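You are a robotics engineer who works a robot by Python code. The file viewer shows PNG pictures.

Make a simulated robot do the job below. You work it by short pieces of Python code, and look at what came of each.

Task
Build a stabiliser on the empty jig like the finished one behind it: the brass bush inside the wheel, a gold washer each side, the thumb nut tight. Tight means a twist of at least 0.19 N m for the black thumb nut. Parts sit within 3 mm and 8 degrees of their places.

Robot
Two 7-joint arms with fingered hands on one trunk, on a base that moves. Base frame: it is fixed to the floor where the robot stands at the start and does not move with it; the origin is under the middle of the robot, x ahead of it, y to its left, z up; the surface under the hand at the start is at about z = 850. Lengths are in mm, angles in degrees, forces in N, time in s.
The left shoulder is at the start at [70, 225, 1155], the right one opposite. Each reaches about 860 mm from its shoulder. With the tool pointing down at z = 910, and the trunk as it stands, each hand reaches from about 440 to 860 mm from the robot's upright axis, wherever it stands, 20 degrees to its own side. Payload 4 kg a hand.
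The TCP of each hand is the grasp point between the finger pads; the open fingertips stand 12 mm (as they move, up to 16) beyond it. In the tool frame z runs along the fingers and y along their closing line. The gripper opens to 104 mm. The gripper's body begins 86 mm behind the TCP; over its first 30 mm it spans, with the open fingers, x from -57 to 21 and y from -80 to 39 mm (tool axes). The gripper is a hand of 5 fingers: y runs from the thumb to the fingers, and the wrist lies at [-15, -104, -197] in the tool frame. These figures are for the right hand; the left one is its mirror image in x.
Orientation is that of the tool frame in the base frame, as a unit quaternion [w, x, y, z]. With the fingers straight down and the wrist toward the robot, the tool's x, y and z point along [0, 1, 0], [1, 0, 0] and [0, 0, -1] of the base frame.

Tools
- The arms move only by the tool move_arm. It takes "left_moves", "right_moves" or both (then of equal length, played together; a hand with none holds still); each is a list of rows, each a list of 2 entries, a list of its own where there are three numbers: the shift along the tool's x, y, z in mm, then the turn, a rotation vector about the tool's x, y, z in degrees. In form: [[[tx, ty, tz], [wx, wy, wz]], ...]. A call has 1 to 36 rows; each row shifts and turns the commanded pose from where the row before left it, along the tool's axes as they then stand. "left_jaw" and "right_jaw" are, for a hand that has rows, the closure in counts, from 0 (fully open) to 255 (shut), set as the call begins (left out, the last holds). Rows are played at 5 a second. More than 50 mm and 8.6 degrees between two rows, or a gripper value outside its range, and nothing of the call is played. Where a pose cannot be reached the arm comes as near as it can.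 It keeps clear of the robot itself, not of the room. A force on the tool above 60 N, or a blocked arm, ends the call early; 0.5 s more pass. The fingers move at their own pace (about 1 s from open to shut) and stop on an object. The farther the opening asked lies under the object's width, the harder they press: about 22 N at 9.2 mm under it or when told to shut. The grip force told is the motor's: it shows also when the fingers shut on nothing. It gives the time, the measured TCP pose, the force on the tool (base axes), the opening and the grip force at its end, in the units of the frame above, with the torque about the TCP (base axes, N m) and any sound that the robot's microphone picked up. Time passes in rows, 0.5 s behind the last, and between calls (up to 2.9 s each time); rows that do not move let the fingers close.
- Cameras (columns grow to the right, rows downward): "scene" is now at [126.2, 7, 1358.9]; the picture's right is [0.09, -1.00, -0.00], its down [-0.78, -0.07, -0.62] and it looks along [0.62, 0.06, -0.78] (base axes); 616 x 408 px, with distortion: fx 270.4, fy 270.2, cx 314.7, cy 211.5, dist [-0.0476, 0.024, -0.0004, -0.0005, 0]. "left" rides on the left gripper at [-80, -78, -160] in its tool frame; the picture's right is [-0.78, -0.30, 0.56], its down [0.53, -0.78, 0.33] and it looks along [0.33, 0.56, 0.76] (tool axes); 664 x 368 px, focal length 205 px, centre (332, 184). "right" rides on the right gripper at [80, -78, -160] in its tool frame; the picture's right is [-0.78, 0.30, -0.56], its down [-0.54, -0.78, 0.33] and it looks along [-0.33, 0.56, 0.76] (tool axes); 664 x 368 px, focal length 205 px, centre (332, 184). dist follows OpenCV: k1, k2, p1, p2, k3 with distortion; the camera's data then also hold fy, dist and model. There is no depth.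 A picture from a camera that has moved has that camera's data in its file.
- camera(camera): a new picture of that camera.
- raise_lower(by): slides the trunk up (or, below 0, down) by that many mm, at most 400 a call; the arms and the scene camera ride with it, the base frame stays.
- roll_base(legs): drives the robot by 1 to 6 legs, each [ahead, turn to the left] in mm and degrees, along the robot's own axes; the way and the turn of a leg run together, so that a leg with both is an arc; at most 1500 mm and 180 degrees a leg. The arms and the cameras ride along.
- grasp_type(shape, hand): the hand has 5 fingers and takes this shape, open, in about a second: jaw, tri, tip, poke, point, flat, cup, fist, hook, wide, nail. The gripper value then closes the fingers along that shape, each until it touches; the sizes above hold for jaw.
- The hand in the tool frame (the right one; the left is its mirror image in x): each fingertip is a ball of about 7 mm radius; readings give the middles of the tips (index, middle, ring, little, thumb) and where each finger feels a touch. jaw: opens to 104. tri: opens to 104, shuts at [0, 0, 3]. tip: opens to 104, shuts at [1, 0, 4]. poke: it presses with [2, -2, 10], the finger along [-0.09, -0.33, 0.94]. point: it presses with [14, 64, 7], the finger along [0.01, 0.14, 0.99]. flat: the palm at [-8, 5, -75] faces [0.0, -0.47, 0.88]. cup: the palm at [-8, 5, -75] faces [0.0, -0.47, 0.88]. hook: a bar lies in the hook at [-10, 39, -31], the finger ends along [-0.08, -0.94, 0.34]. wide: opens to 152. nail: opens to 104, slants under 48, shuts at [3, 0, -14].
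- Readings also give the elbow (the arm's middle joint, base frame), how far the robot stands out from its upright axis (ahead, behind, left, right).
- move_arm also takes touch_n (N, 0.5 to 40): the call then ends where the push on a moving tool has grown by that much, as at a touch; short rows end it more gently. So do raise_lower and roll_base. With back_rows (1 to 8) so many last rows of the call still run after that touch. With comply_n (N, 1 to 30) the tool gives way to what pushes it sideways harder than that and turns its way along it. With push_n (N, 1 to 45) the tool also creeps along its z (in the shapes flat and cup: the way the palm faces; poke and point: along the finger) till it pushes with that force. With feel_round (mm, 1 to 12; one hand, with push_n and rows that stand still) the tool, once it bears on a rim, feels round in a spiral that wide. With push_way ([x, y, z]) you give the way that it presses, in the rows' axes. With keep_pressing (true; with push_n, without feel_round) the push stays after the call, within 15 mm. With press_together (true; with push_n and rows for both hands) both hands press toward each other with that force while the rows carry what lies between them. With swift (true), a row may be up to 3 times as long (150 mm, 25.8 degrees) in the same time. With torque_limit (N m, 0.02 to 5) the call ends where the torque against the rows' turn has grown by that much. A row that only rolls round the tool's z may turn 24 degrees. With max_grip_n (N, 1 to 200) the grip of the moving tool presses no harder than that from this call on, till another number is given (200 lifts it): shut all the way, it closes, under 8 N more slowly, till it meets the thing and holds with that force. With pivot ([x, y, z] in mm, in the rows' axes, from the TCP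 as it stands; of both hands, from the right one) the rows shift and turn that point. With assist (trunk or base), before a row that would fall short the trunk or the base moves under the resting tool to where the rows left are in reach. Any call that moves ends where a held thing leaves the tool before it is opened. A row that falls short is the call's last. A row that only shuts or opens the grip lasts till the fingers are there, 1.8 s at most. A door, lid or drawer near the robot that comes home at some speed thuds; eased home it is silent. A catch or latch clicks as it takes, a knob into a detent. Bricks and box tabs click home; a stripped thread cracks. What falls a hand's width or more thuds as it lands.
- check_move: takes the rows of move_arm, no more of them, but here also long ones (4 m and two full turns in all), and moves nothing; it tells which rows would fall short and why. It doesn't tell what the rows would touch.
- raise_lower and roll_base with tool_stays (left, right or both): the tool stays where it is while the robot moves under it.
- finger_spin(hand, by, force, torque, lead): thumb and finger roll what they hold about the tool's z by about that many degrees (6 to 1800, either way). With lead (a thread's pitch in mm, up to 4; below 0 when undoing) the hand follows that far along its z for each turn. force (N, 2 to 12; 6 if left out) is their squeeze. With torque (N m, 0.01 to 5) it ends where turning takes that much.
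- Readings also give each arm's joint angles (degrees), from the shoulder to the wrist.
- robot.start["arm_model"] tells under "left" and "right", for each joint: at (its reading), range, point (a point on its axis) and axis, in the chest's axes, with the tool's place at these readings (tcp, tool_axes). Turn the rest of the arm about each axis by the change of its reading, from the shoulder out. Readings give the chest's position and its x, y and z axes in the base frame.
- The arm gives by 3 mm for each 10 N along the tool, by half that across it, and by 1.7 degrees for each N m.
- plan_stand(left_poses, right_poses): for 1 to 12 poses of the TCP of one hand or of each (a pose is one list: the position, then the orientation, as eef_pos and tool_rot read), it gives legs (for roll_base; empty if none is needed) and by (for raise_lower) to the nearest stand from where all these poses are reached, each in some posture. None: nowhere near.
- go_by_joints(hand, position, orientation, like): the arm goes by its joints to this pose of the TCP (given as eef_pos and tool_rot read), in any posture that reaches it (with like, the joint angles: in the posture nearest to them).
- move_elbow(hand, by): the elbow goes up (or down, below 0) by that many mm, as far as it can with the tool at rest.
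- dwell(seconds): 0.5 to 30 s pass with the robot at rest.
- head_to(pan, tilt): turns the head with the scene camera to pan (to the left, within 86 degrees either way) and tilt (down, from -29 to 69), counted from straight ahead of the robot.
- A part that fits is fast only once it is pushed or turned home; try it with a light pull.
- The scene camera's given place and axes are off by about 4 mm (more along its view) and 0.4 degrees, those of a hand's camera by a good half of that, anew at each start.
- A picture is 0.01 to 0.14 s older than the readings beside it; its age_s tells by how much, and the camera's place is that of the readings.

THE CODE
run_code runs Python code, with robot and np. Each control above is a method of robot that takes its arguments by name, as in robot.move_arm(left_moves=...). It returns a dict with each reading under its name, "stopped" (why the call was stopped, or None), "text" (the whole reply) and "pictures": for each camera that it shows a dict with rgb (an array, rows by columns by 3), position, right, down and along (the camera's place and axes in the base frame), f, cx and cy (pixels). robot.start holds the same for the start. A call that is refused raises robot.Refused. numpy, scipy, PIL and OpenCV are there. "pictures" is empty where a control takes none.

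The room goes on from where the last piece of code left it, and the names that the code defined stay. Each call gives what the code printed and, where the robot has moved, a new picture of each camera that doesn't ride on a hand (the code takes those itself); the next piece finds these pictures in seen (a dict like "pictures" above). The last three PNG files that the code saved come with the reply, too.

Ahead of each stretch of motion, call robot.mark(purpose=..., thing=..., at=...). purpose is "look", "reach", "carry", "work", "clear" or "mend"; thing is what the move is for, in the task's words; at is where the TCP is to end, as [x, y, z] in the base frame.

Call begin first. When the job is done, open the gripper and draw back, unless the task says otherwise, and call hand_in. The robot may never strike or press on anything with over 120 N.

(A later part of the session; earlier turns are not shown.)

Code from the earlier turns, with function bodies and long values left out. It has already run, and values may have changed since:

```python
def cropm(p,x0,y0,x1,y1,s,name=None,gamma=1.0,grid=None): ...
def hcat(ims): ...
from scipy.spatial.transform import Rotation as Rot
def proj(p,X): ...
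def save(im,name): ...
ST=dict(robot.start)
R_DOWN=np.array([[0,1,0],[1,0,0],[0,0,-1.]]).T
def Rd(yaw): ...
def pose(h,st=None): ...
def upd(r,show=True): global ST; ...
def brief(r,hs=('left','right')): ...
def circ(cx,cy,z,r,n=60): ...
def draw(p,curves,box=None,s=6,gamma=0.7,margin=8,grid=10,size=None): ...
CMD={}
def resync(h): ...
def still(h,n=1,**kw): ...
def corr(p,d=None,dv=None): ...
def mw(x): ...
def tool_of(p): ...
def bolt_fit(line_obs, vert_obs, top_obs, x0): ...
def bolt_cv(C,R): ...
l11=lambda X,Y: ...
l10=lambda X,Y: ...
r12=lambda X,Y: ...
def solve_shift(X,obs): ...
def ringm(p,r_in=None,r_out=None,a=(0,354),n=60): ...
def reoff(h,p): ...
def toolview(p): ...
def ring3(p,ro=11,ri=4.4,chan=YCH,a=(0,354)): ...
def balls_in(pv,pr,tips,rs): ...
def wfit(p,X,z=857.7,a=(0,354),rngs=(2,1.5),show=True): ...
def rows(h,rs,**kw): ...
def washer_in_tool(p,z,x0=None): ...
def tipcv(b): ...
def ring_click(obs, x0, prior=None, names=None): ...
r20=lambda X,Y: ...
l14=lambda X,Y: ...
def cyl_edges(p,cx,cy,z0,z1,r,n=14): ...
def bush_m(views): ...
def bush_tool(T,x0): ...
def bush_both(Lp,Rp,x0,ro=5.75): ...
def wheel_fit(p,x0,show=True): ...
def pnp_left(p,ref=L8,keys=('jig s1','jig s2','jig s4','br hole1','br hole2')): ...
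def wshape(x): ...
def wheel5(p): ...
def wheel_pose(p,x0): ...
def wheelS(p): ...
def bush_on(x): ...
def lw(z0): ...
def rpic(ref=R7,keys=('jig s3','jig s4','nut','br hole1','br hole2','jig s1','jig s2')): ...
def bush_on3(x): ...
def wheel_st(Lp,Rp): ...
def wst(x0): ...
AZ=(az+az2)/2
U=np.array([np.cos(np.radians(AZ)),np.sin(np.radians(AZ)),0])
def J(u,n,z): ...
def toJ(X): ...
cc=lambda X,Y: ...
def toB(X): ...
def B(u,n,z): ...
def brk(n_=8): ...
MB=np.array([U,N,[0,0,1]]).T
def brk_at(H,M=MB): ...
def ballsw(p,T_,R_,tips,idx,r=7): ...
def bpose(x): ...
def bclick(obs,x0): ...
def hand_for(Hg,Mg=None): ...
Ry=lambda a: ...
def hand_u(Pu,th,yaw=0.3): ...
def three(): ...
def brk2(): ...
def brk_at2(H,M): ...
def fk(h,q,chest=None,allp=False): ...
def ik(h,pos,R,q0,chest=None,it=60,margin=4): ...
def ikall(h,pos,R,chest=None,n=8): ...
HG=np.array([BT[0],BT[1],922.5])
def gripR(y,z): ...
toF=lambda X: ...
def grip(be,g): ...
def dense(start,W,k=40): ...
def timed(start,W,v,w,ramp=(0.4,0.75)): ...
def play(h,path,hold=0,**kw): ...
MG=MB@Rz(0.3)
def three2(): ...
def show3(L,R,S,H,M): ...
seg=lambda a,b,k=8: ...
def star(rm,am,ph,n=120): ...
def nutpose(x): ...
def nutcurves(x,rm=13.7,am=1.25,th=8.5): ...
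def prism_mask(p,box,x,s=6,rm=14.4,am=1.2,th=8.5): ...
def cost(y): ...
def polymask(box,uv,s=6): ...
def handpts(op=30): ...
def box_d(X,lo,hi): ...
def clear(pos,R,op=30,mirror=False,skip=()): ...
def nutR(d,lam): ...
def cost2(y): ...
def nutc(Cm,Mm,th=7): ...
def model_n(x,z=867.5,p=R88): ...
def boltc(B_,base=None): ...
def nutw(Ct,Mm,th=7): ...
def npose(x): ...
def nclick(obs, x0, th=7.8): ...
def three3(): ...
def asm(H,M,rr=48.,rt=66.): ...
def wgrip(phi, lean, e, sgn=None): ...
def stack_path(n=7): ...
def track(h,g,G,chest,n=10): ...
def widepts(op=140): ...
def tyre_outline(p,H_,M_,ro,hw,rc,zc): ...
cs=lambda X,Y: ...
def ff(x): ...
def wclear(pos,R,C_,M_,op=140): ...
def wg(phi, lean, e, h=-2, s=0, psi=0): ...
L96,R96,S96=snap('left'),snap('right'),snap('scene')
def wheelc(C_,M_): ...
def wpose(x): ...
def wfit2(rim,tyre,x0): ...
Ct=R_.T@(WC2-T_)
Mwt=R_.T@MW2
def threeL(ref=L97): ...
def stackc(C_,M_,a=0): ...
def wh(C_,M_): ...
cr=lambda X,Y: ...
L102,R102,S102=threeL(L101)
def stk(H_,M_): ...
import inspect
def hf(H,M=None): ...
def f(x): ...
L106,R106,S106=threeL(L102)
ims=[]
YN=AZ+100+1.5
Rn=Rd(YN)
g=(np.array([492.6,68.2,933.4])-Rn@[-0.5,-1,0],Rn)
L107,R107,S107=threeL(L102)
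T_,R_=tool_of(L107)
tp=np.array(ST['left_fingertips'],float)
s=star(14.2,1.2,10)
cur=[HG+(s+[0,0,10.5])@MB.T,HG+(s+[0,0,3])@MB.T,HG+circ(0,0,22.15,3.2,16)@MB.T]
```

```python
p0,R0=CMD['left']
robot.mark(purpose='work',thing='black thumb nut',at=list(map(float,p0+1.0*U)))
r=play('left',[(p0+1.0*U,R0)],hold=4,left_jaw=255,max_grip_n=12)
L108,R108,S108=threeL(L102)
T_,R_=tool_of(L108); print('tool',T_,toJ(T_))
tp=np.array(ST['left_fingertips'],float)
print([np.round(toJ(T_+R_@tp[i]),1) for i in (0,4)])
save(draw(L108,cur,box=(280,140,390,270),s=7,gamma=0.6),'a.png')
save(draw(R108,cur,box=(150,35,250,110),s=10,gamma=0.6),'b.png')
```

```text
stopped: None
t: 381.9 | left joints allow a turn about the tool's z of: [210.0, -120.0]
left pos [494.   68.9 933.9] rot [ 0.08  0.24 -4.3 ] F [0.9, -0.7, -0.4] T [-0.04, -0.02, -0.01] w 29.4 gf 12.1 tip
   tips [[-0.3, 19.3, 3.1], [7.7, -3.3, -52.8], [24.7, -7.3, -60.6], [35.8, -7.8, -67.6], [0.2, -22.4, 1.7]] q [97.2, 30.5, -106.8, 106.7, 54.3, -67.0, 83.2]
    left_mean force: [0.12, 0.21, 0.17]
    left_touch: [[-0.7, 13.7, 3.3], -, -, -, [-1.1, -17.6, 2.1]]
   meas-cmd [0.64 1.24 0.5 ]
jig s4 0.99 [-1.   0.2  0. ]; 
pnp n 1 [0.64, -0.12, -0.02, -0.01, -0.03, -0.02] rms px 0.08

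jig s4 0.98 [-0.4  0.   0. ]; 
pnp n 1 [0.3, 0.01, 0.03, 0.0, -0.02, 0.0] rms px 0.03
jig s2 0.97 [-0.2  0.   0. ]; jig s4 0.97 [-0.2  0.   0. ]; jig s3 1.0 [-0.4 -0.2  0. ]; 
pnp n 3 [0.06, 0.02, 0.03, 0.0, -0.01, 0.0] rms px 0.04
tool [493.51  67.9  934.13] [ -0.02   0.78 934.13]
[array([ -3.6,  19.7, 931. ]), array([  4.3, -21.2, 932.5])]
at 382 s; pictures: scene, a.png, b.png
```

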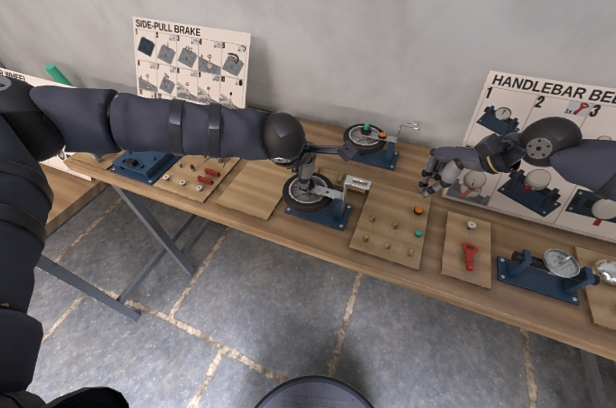

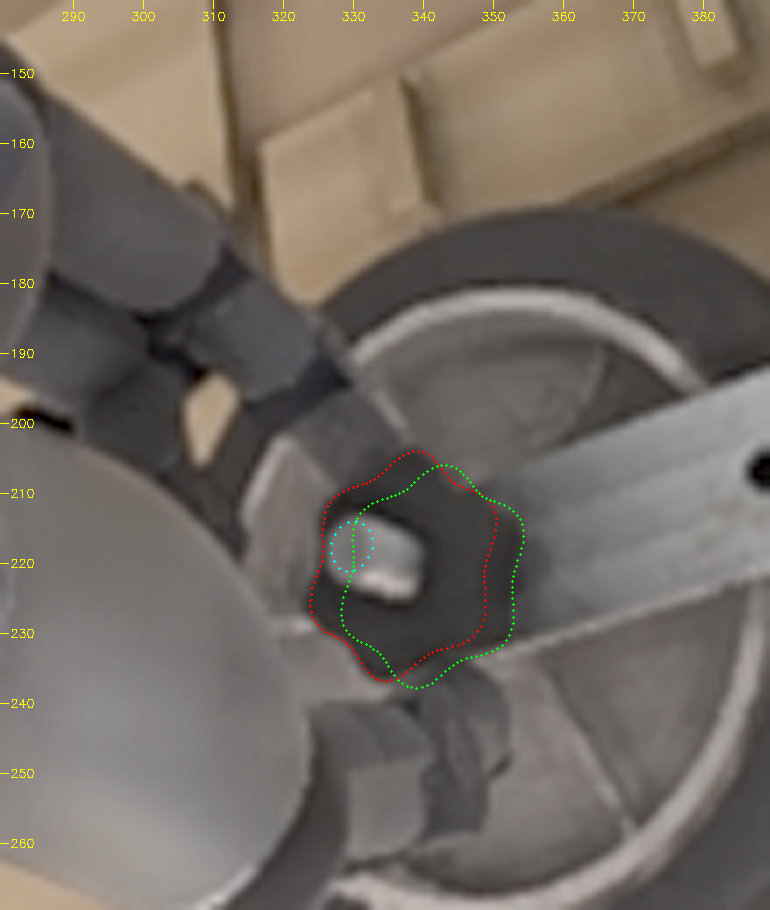

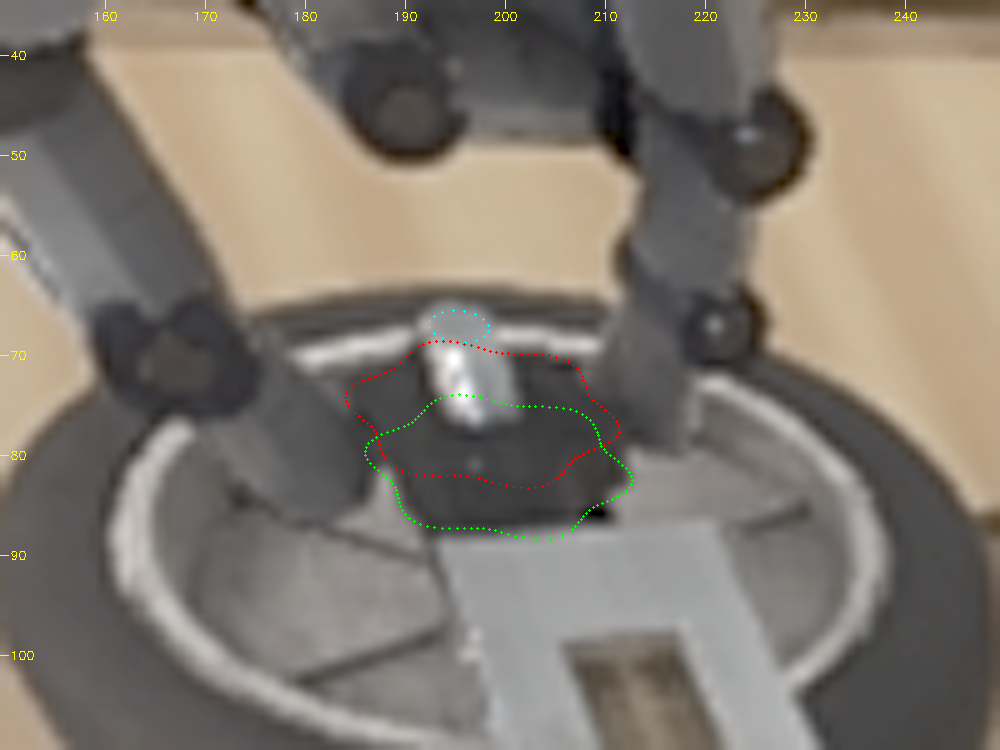

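```python
y0=np.degrees(Rot.from_matrix(pose('left')[1]@R_DOWN.T).as_rotvec())[2]
r=upd(robot.move_arm(left_moves=[[[0,0,0],[0,0,1.6]]]*14,pivot=[0,-0.8,0],push_n=3,torque_limit=0.23))
resync('left'); print(r['stopped']); brief(r,['left'])
L109,R109,S109=threeL(L102)
T_,R_=tool_of(L109); print('tool',T_,toJ(T_))
tp=np.array(ST['left_fingertips'],float)
print([np.round(toJ(T_+R_@tp[i]),1) for i in (0,4)])
save(draw(L109,cur+stk(HG,MG),box=(280,140,440,270),s=7,gamma=0.6),'a.png')
save(draw(R109,cur+stk(HG,MG),box=(150,35,250,140),s=9,gamma=0.6),'b.png')
```

```text
None
t: 386.2 | left joints allow a turn about the tool's z of: [180.0, -150.0]
left pos [493.8  68.4 932.7] rot [  0.    -0.16 -26.5 ] F [2.0, -0.5, 2.2] T [0.0, 0.01, 0.15] w 28.3 gf 12.3 tip
   tips [[-0.8, 18.5, 4.7], [8.1, -1.7, -59.8], [25.3, -3.9, -65.7], [37.5, -5.5, -70.2], [-1.6, -21.1, 2.2]] q [96.8, 35.5, -107.0, 105.4, 60.7, -51.3, 56.8]
    left_touch: [[-1.1, 15.1, 4.0], -, -, -, [-1.8, -16.1, 1.7]]
jig s4 1.0 [-1.   0.2  0. ]; 
pnp n 1 [0.64, -0.12, -0.01, -0.01, -0.03, -0.02] rms px 0.08

jig s4 0.98 [0.4 0.2 0. ]; 
pnp n 1 [-0.29, -0.15, -0.03, -0.01, 0.01, -0.0] rms px 0.04
jig s2 0.95 [0. 0. 0.]; jig s4 0.97 [-0.4 -0.2  0. ]; jig s3 0.99 [-0.6  0.   0. ]; 
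pnp n 3 [0.07, 0.03, 0.04, -0.0, -0.01, 0.01] rms px 0.06
tool [493.45  67.04 932.28] [  0.83   0.97 932.28]
[array([  5. ,  19. , 927.6]), array([ -1.5, -20.1, 930.1])]
at 386 s; pictures: scene, a.png, b.png
```

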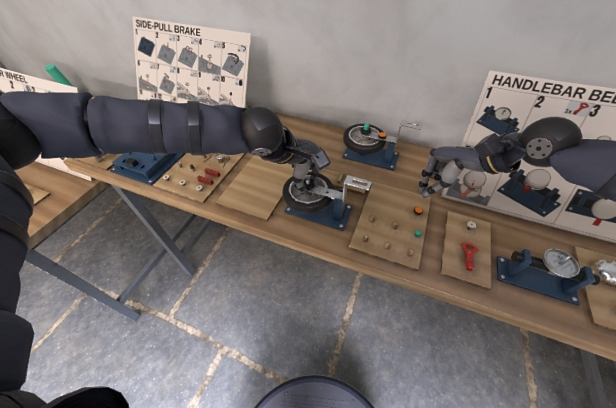

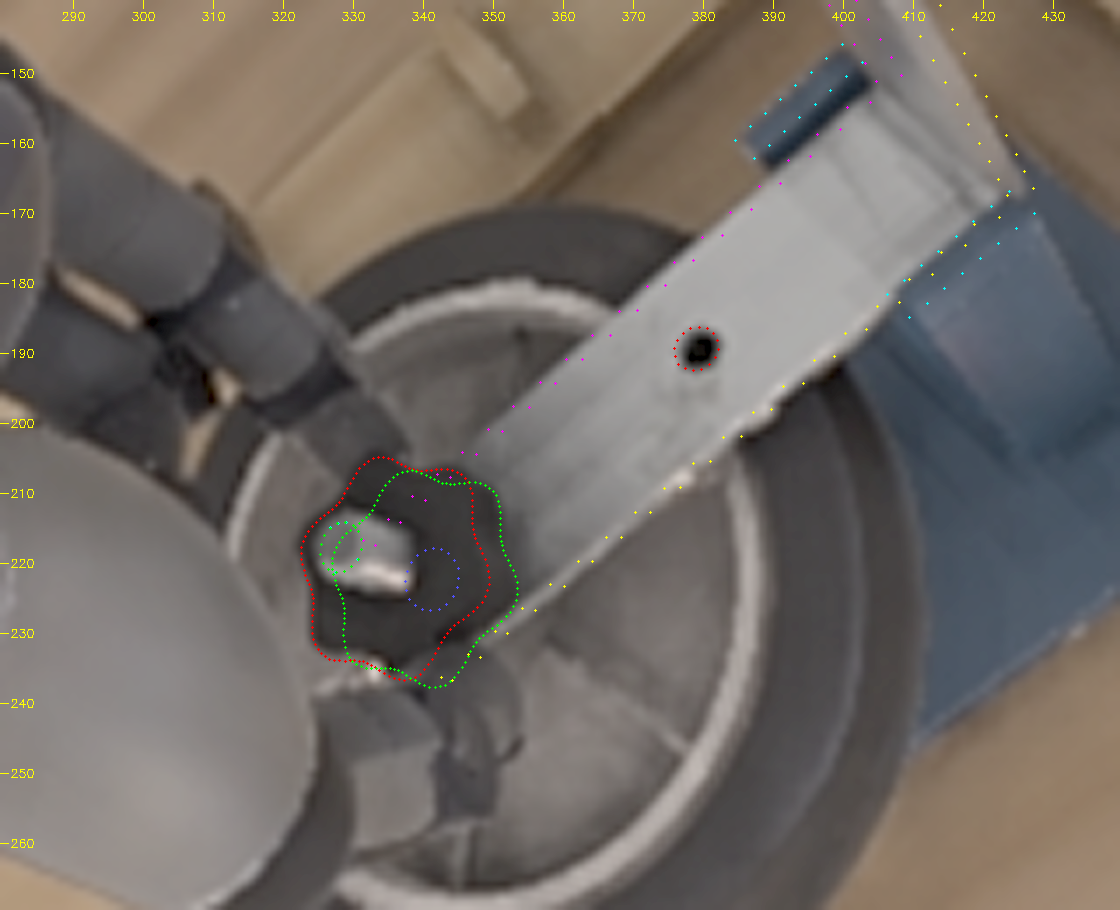

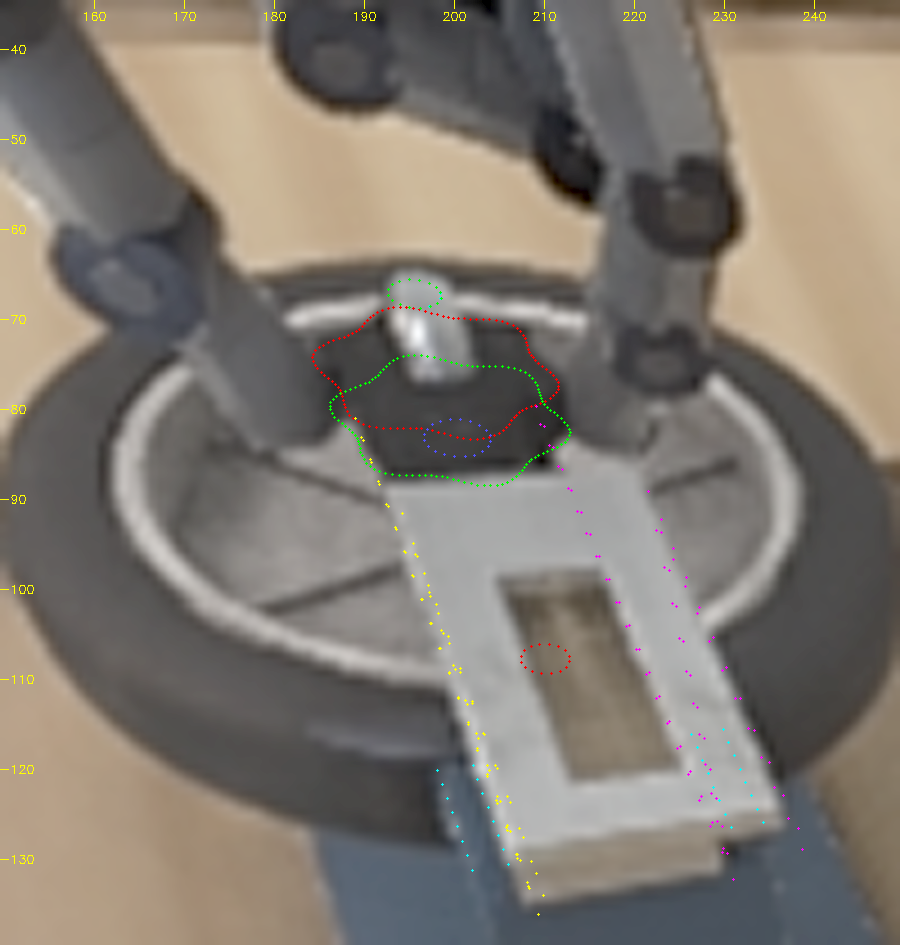

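```python
def nutcur(ph): 
    s=star(14.2,1.2,ph); return [HG+(s+[0,0,10.5])@MB.T,HG+(s+[0,0,3])@MB.T]
bx=(315,196,362,245)
save(hcat([cropm(L108,*bx,14,None,0.4,5),cropm(L109,*bx,14,None,0.4,5)]),'a.png')
save(hcat([draw(L109,nutcur(ph),box=bx,s=10,gamma=0.4) for ph in (0,-5,-10)]),'b.png')
bx=(176,58,222,92)
save(hcat([cropm(R108,*bx,14,None,0.4,5),cropm(R109,*bx,14,None,0.4,5)]),'c.png')
```

```text
at 386 s; pictures: a.png, b.png, c.png
```

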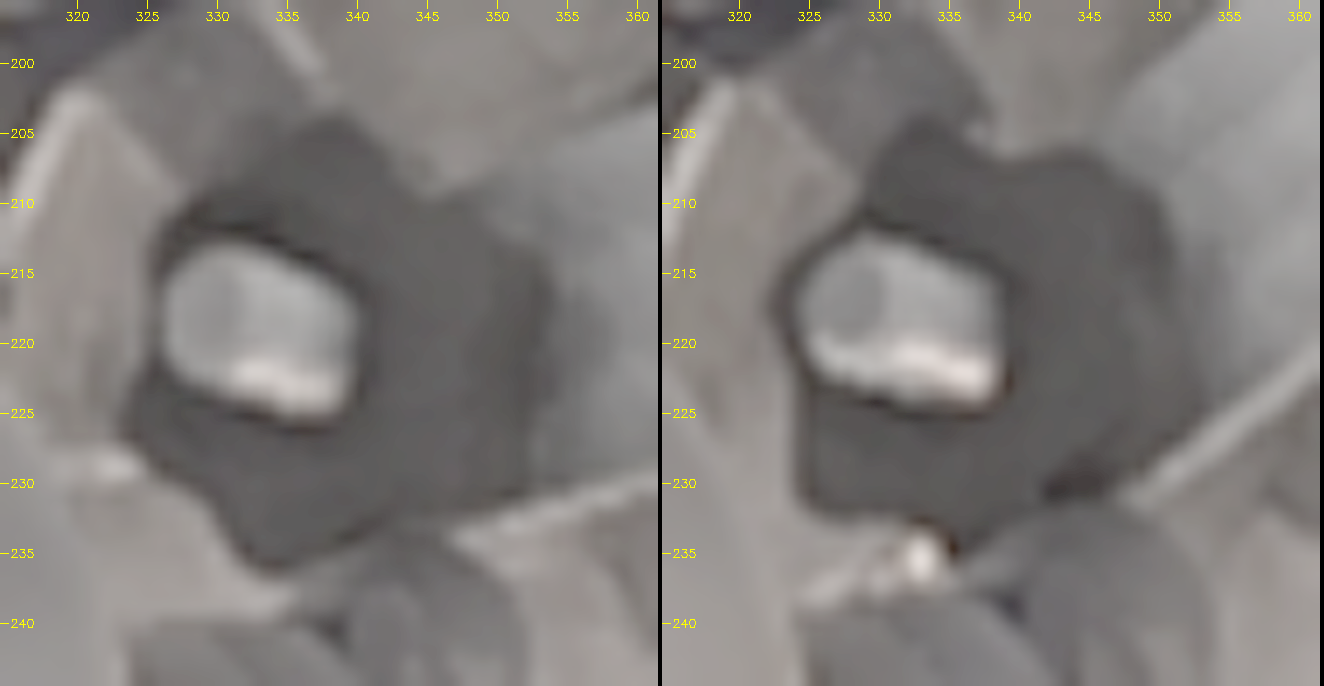

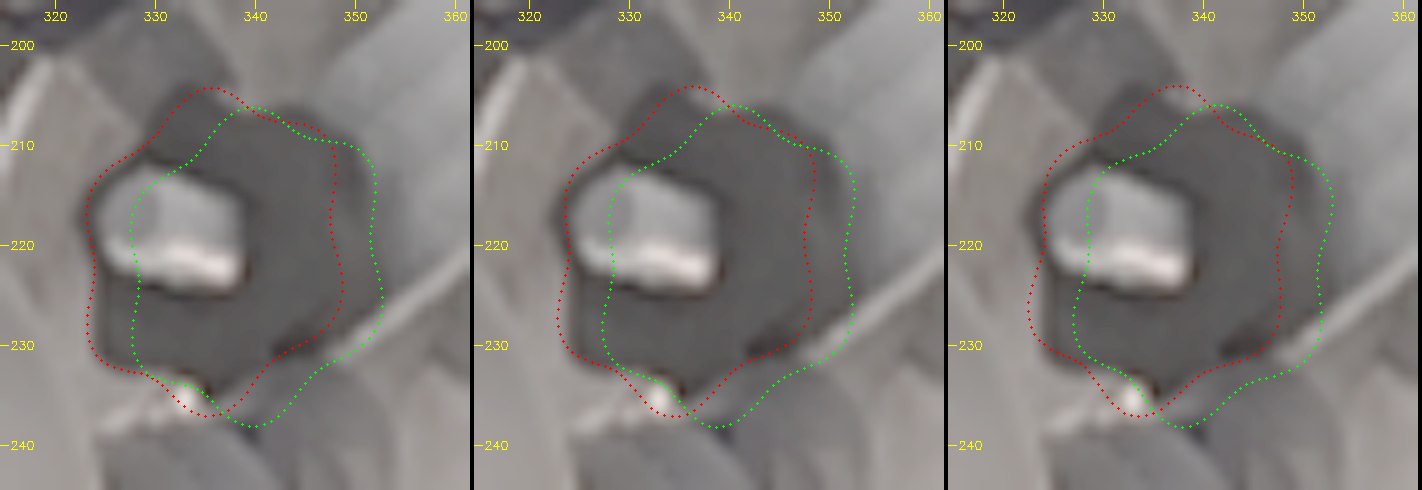

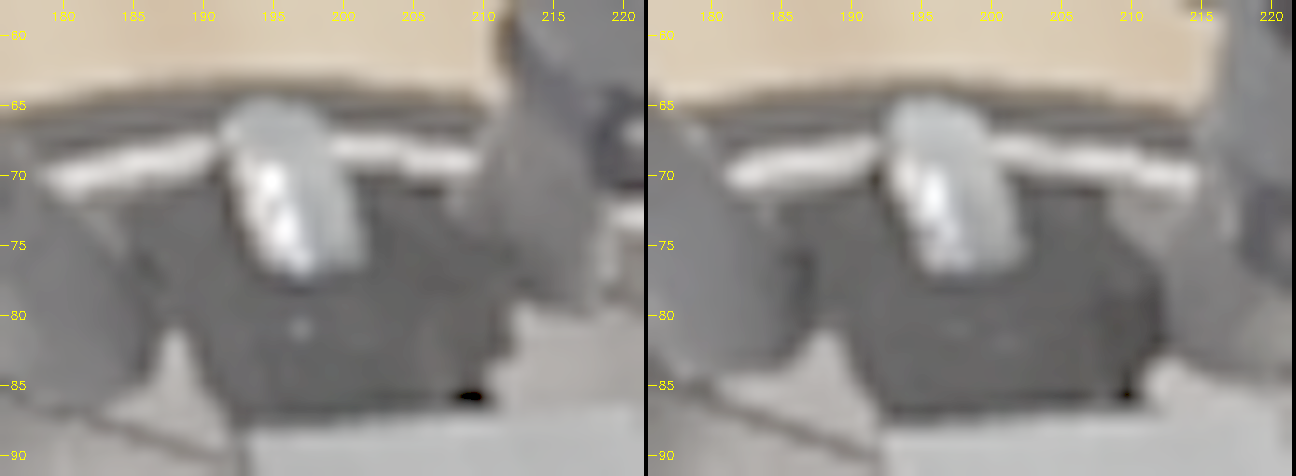

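```python
r=still('left',3,left_jaw=255,max_grip_n=22,push_n=3)
L110,R110,S110=threeL(L102)
T_,R_=tool_of(L110); print('tool',T_,toJ(T_))
tp=np.array(ST['left_fingertips'],float)
print([np.round(toJ(T_+R_@tp[i]),1) for i in (0,4)])
save(draw(L110,cur+stk(HG,MG),box=(280,140,440,270),s=7,gamma=0.6),'a.png')
save(draw(R110,cur+stk(HG,MG),box=(150,35,250,140),s=9,gamma=0.6),'b.png')
```

```text
stopped: None
t: 387.3 | left joints allow a turn about the tool's z of: [180.0, -150.0]
left pos [490.4  64.1 936.7] rot [ -0.49  -0.33 -27.07] F [-1.7, -4.6, 3.9] T [0.07, 0.19, 0.0] w 15.9 gf 22.1 tip
   tips [[-3.6, 2.5, -1.0], [8.2, -2.5, -58.3], [24.9, -4.3, -66.2], [38.1, -5.0, -69.4], [-6.6, -5.0, -1.5]] q [97.0, 35.4, -106.7, 105.7, 60.9, -51.1, 56.7]
    left_mean force: [-0.24, -3.82, 3.37]
jig s4 0.98 [-0.4  1.2  0. ]; 
pnp n 1 [0.29, -0.53, -0.27, -0.04, -0.01, -0.02] rms px 0.09

jig s4 0.99 [0.4 1.4 0. ]; 
pnp n 1 [-0.32, -1.12, 0.06, -0.04, 0.01, -0.01] rms px 0.08
jig s2 0.96 [-0.6  0.2  0. ]; jig s4 0.98 [-0.2  0.   0. ]; jig s3 1.0 [-0.4 -0.2  0. ]; 
pnp n 3 [0.1, -0.0, 0.03, 0.0, -0.02, -0.0] rms px 0.07
tool [492.17  66.93 931.01] [  1.29  -0.23 931.01]
[array([  5.3,   1.5, 932. ]), array([  6.8,  -6.4, 932.5])]
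at 389 s; pictures: scene, a.png, b.png
```

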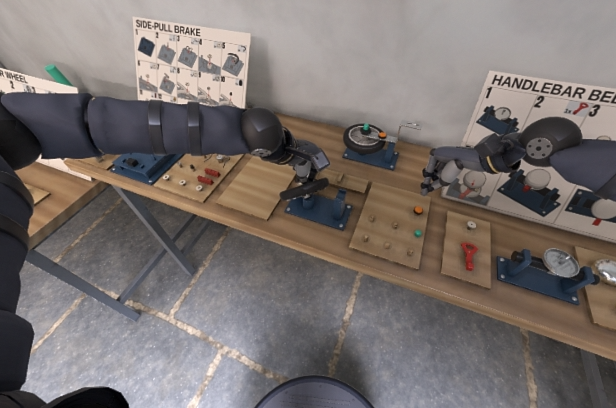

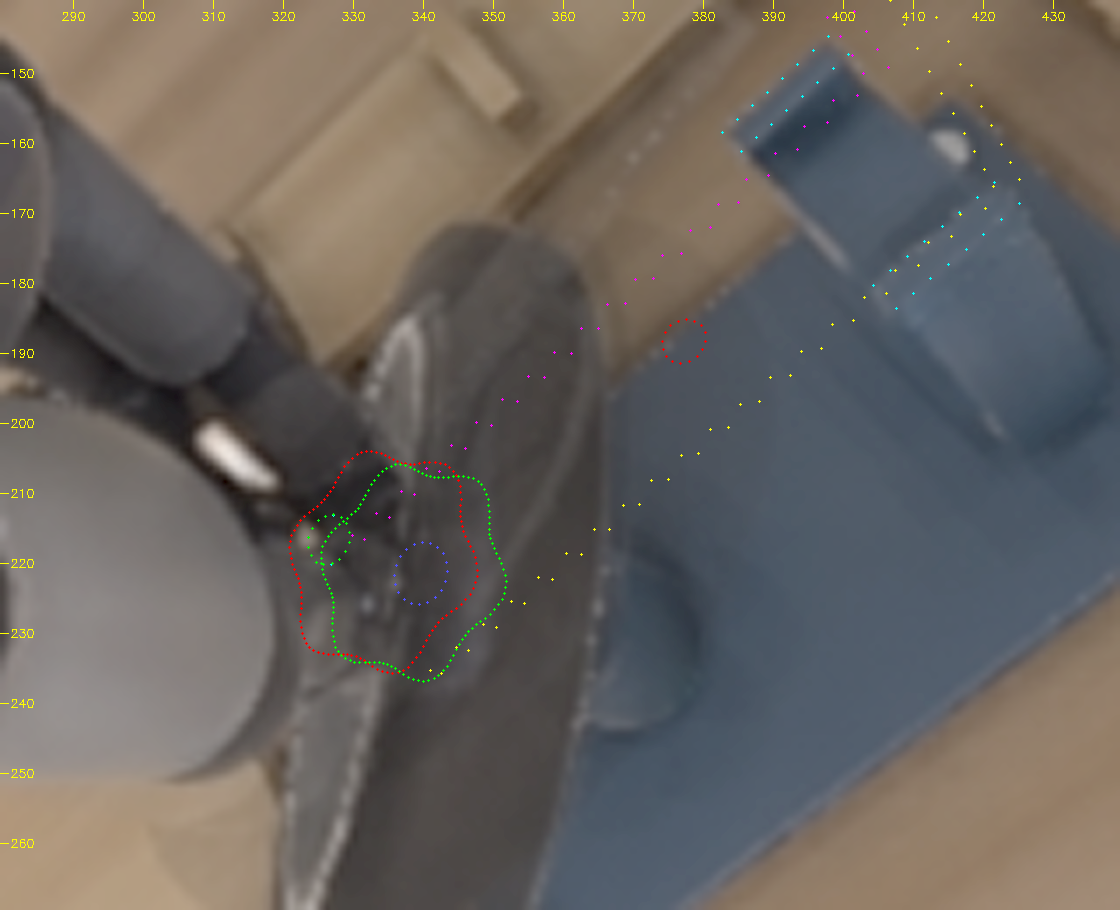

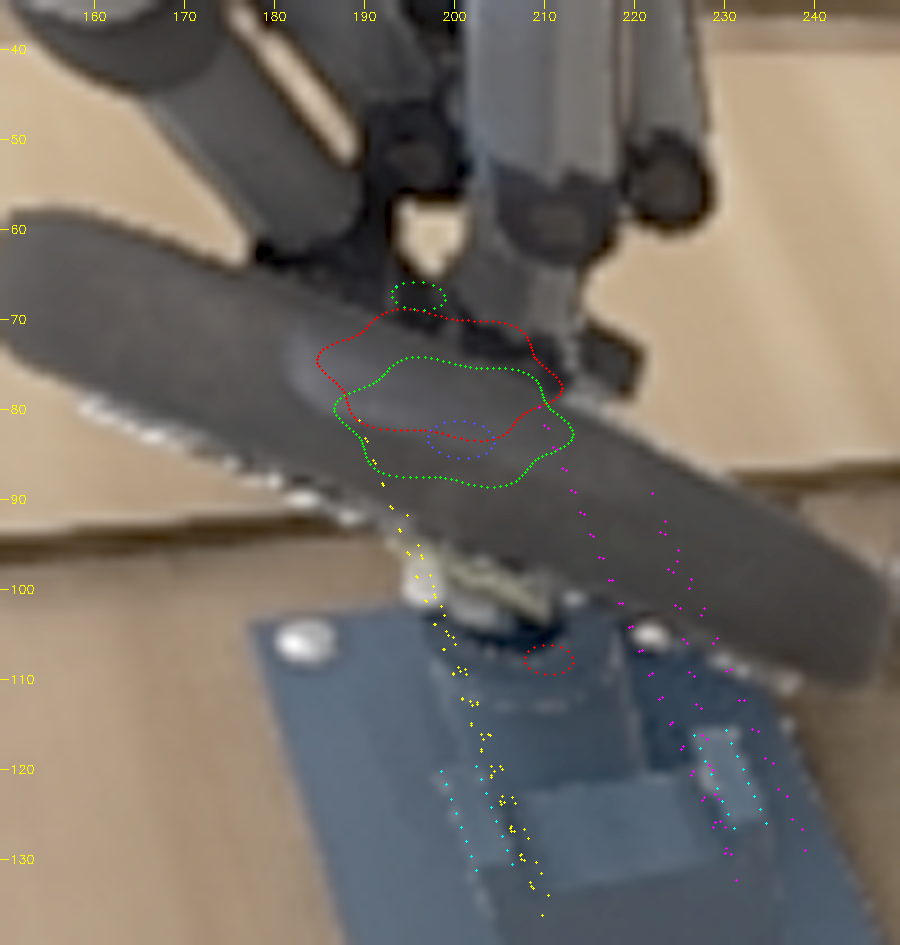

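```python
save(cropm(L110,0,0,664,368,2,None,0.7,50),'a.png')
save(cropm(R110,110,0,300,190,6,None,0.6,10),'b.png')
save(cropm(S110,250,130,370,235,10,None,0.55,10),'c.png')
print(ST['text'])
```

```text
t: 387.3
left_eef_pos: [490.4, 64.1, 936.7]
left_tool_rot: [0.005, 0.853, 0.522, -0.001]
left_force: [-1.7, -4.6, 3.9]
left_mean force: [-0.24, -3.82, 3.37]
left_ft_torque: [0.07, 0.19, 0.0]
left_grip_width: 15.9
left_grip_force: 22.1
left_shape: tip
left_fingertips: [[-3.6, 2.5, -1.0], [8.2, -2.5, -58.3], [24.9, -4.3, -66.2], [38.1, -5.0, -69.4], [-6.6, -5.0, -1.5]]
left_joint angles: [97.0, 35.4, -106.7, 105.7, 60.9, -51.1, 56.7]
left_elbow: [278.3, 404.0, 1204.7]
right_eef_pos: [475.1, -187.5, 953.6]
right_tool_rot: [-0.145, 0.513, 0.841, 0.093]
right_force: [0.4, -1.1, -0.3]
right_mean force: [-0.15, 0.08, -0.32]
right_ft_torque: [-0.05, -0.01, 0.01]
right_grip_width: 0.0
right_grip_force: 9.6
right_shape: tip
right_fingertips: [[4.7, -8.4, 0.0], [-8.8, -0.9, -58.2], [-24.9, -4.6, -65.1], [-37.9, -6.2, -69.7], [-5.4, 2.8, -2.4]]
right_joint angles: [82.7, 60.6, -88.5, 103.1, -86.6, 45.2, -161.2]
right_elbow: [178.1, -502.0, 1154.1]
left joints allow a turn about the tool's z of: [180.0, -150.0]
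trunk travel left (down, up): [-670.0, 270.0]
robot x, y, heading: [-64.8, 2.2, -0.1]
stands out: [610.0, 270.0, 471.0, 572.0]
chest position: [-70.1, -1.2, 1175.8]
chest axes: [[1.0, 0.0017, 0.0021], [-0.0017, 1.0, 0.0009], [-0.0021, -0.0009, 1.0]]
head pan, tilt: [5.3, 51.6]
at 389 s; pictures: a.png, b.png, c.png
```

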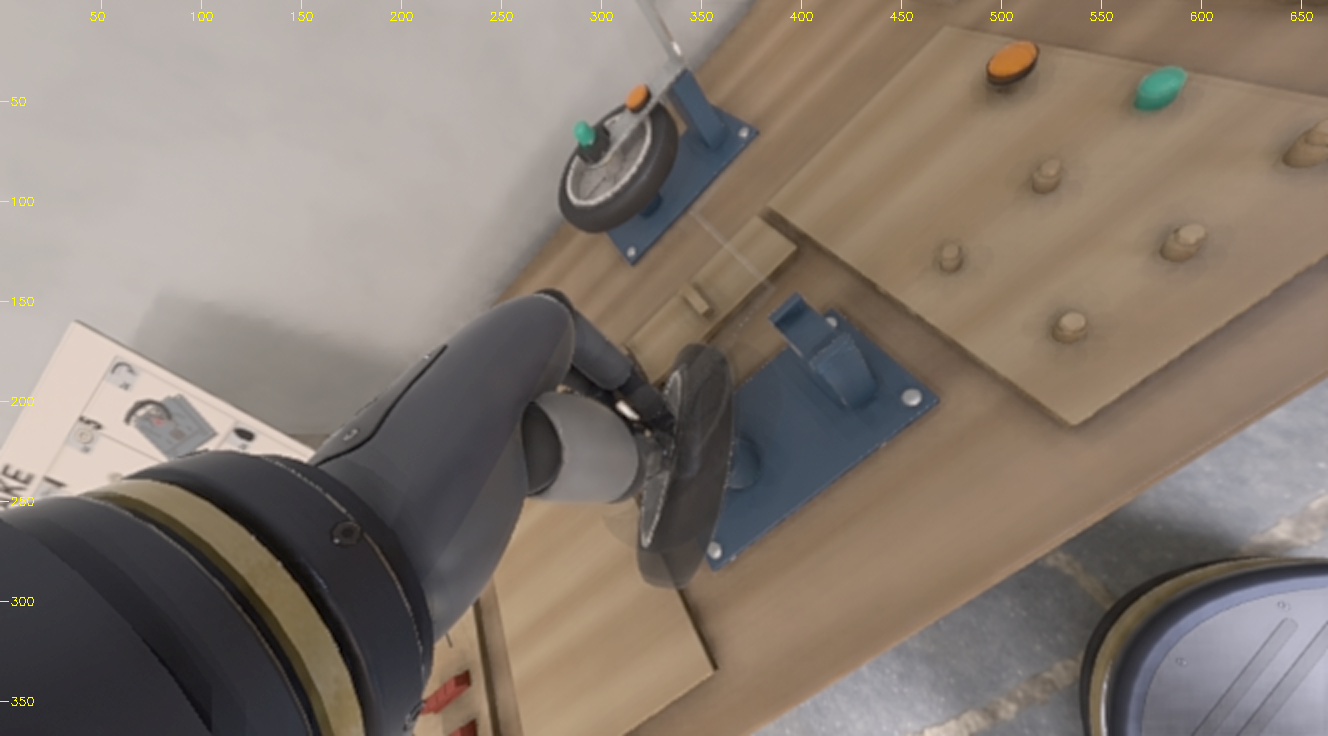

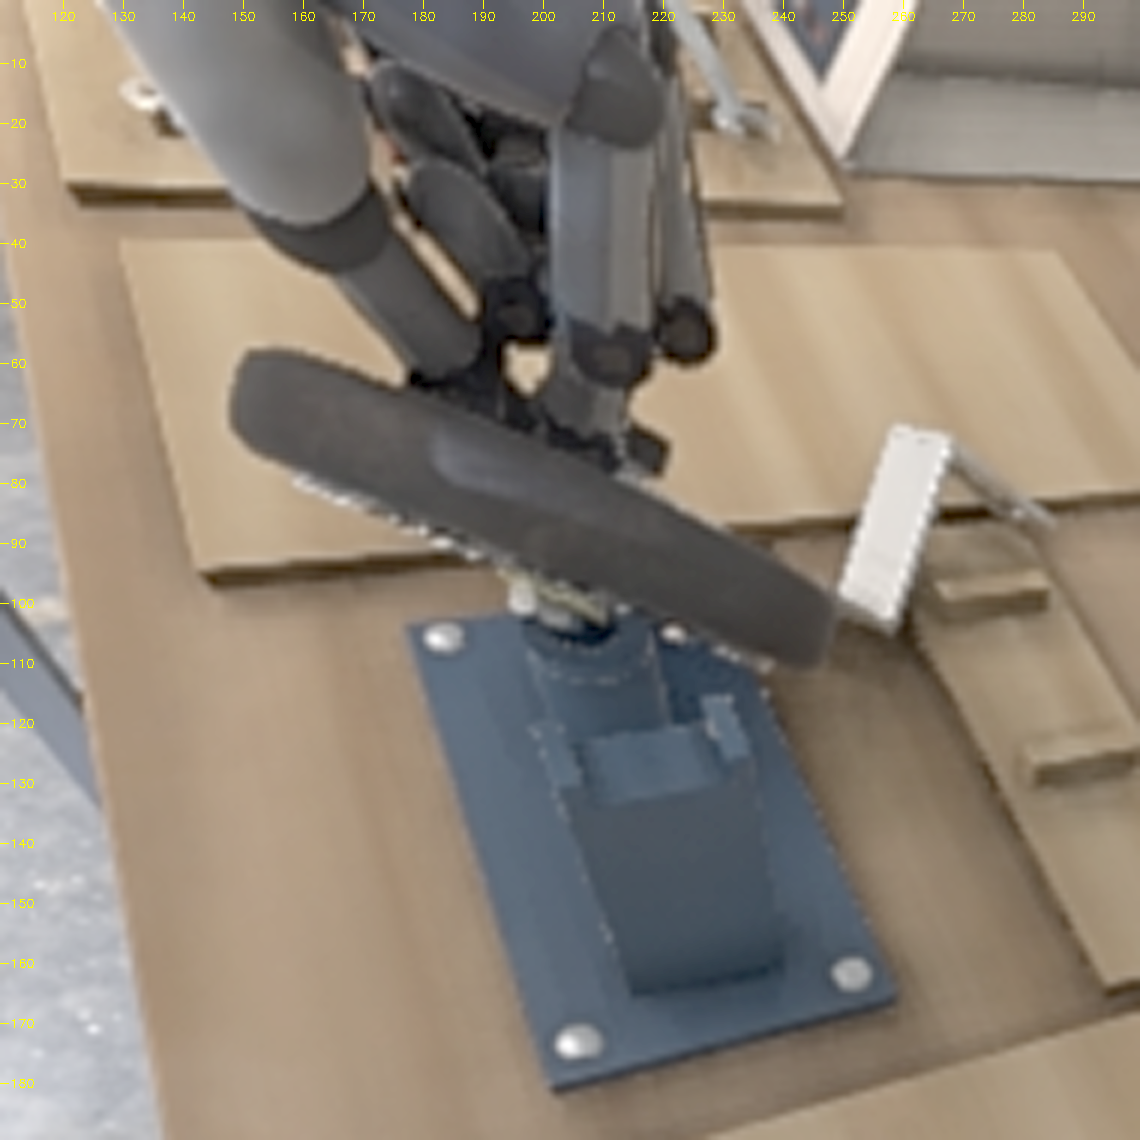

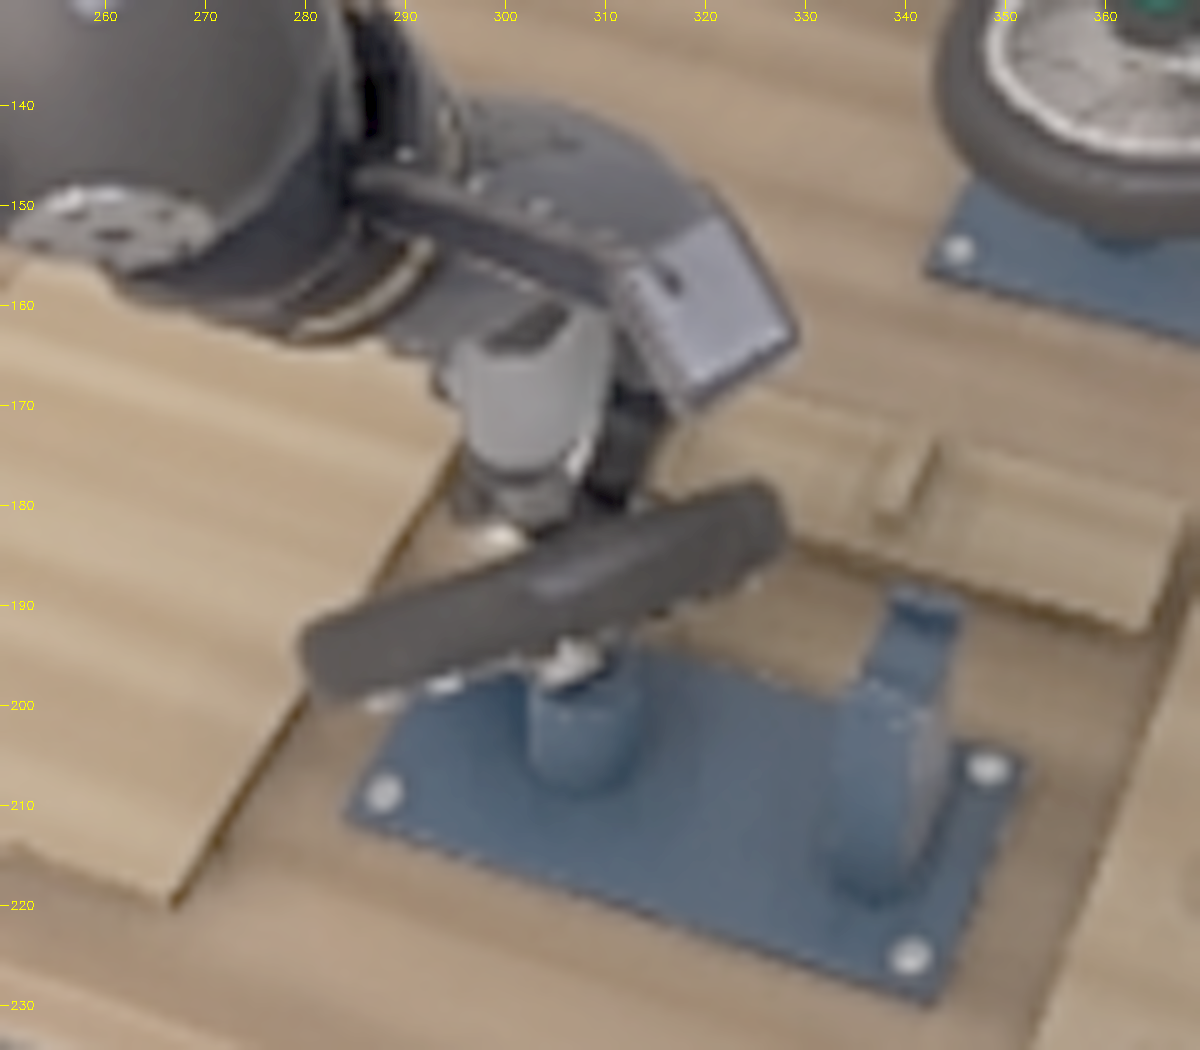

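```python
L111,R111,S111=threeL(L102)
save(hcat([cropm(R111,130,20,300,150,4,None,0.6,10),cropm(R96,130,20,300,150,4,None,0.6,10)]),'b.png')
save(hcat([cropm(S111,255,145,365,235,6,None,0.55,10),cropm(S96,255,145,365,235,6,None,0.55,10)]),'c.png')
save(cropm(L111,240,80,480,310,4,None,0.6,20),'a.png')
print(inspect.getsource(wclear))
print(Ct,Mwt)
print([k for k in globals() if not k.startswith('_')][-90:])
```

```text
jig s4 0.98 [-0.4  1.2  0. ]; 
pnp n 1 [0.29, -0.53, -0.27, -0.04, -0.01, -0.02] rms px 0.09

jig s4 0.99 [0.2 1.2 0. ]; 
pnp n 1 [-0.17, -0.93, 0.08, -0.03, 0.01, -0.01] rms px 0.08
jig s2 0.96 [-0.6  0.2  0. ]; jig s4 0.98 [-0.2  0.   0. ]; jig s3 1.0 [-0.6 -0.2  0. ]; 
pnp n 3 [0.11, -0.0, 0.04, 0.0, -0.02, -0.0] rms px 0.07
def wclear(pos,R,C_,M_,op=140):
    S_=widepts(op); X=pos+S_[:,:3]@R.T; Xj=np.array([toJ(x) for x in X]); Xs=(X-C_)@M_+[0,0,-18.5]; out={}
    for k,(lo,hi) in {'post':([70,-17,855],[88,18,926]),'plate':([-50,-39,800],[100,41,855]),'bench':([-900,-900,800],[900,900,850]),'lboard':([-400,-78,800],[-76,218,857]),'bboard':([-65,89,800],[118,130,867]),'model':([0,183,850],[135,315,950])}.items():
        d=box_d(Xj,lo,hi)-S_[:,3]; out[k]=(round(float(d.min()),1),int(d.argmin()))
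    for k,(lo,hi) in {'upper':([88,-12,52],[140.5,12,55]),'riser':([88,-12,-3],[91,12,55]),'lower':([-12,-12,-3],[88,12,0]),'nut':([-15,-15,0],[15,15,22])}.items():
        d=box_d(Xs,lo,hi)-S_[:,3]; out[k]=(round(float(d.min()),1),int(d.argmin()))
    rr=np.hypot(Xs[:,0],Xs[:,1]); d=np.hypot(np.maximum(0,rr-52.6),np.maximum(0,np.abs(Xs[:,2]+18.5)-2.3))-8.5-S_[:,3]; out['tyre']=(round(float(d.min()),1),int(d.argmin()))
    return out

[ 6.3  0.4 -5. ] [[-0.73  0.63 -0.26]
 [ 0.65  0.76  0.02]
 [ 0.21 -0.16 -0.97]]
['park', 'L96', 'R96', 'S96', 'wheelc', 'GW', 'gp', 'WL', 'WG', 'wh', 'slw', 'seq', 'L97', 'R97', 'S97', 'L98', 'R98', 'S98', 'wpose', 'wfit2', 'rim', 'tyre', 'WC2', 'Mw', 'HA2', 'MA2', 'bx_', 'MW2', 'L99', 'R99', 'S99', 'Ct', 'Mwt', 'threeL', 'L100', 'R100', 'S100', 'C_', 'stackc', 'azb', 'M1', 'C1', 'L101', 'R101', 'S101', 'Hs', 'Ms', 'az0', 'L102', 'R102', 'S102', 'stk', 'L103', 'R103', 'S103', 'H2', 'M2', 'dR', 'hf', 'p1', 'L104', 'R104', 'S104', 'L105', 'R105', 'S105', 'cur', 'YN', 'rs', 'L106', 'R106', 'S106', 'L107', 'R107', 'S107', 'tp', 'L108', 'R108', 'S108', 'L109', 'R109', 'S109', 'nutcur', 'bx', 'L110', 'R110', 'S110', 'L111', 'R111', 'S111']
at 389 s; pictures: b.png, c.png, a.png
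```

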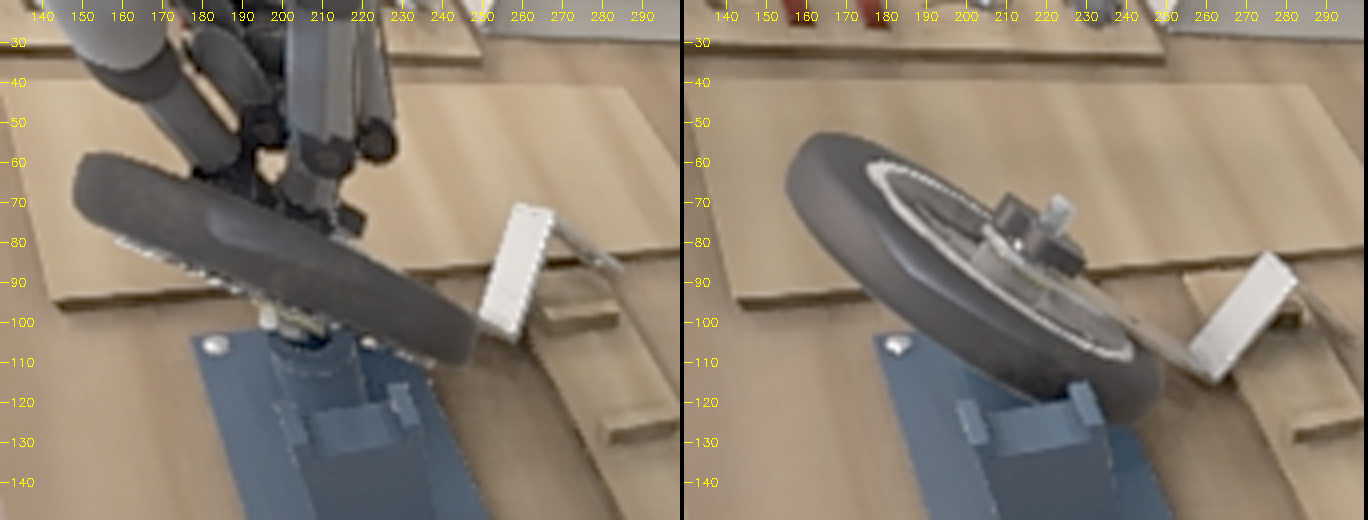

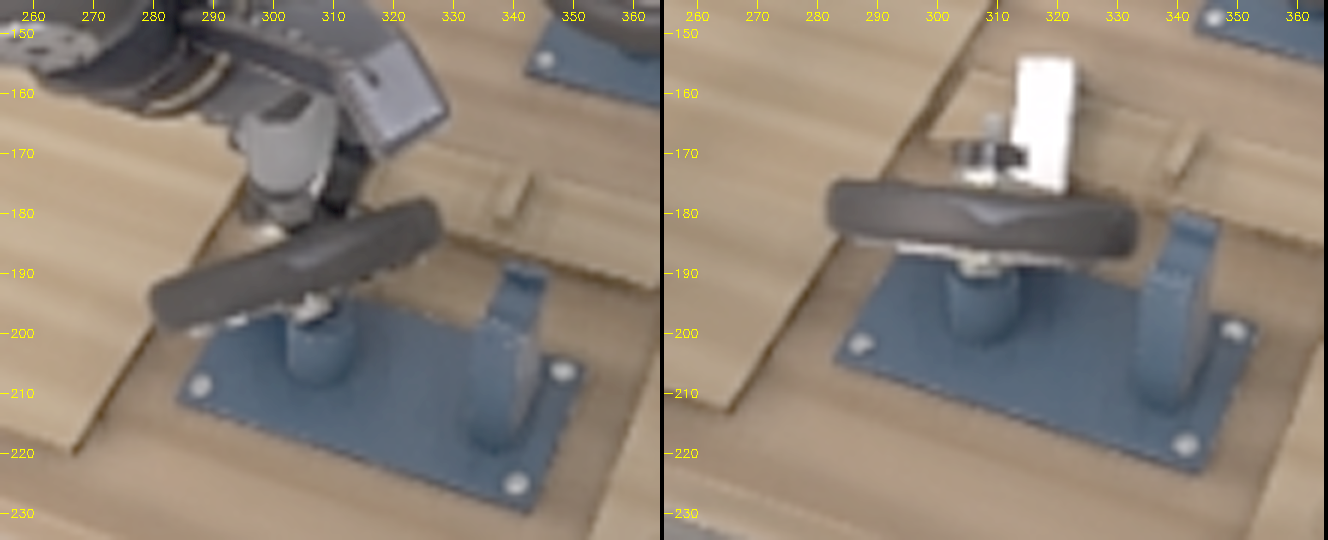

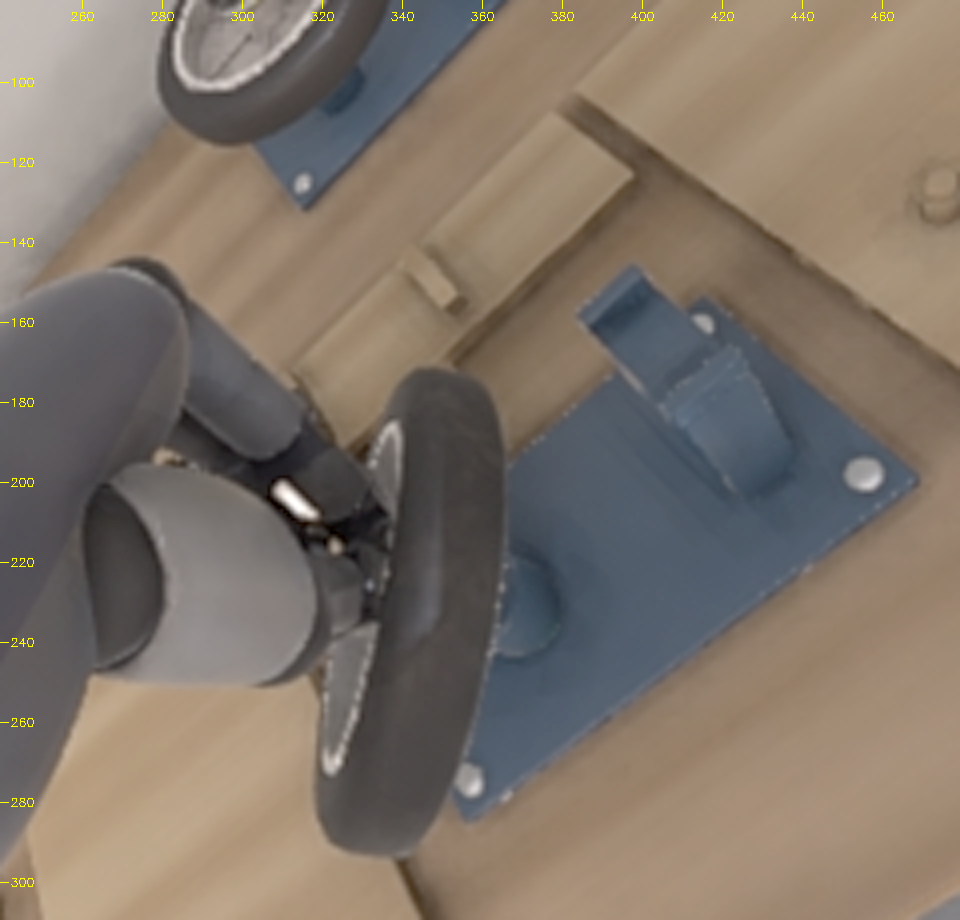

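```python
save(cropm(R111,140,45,295,120,9,None,0.6,10),'b.png')
save(cropm(S111,272,168,338,208,18,None,0.55,5),'c.png')
save(cropm(L111,305,160,385,302,8,None,0.5,10),'a.png')
```

```text
at 389 s; pictures: b.png, c.png, a.png
```

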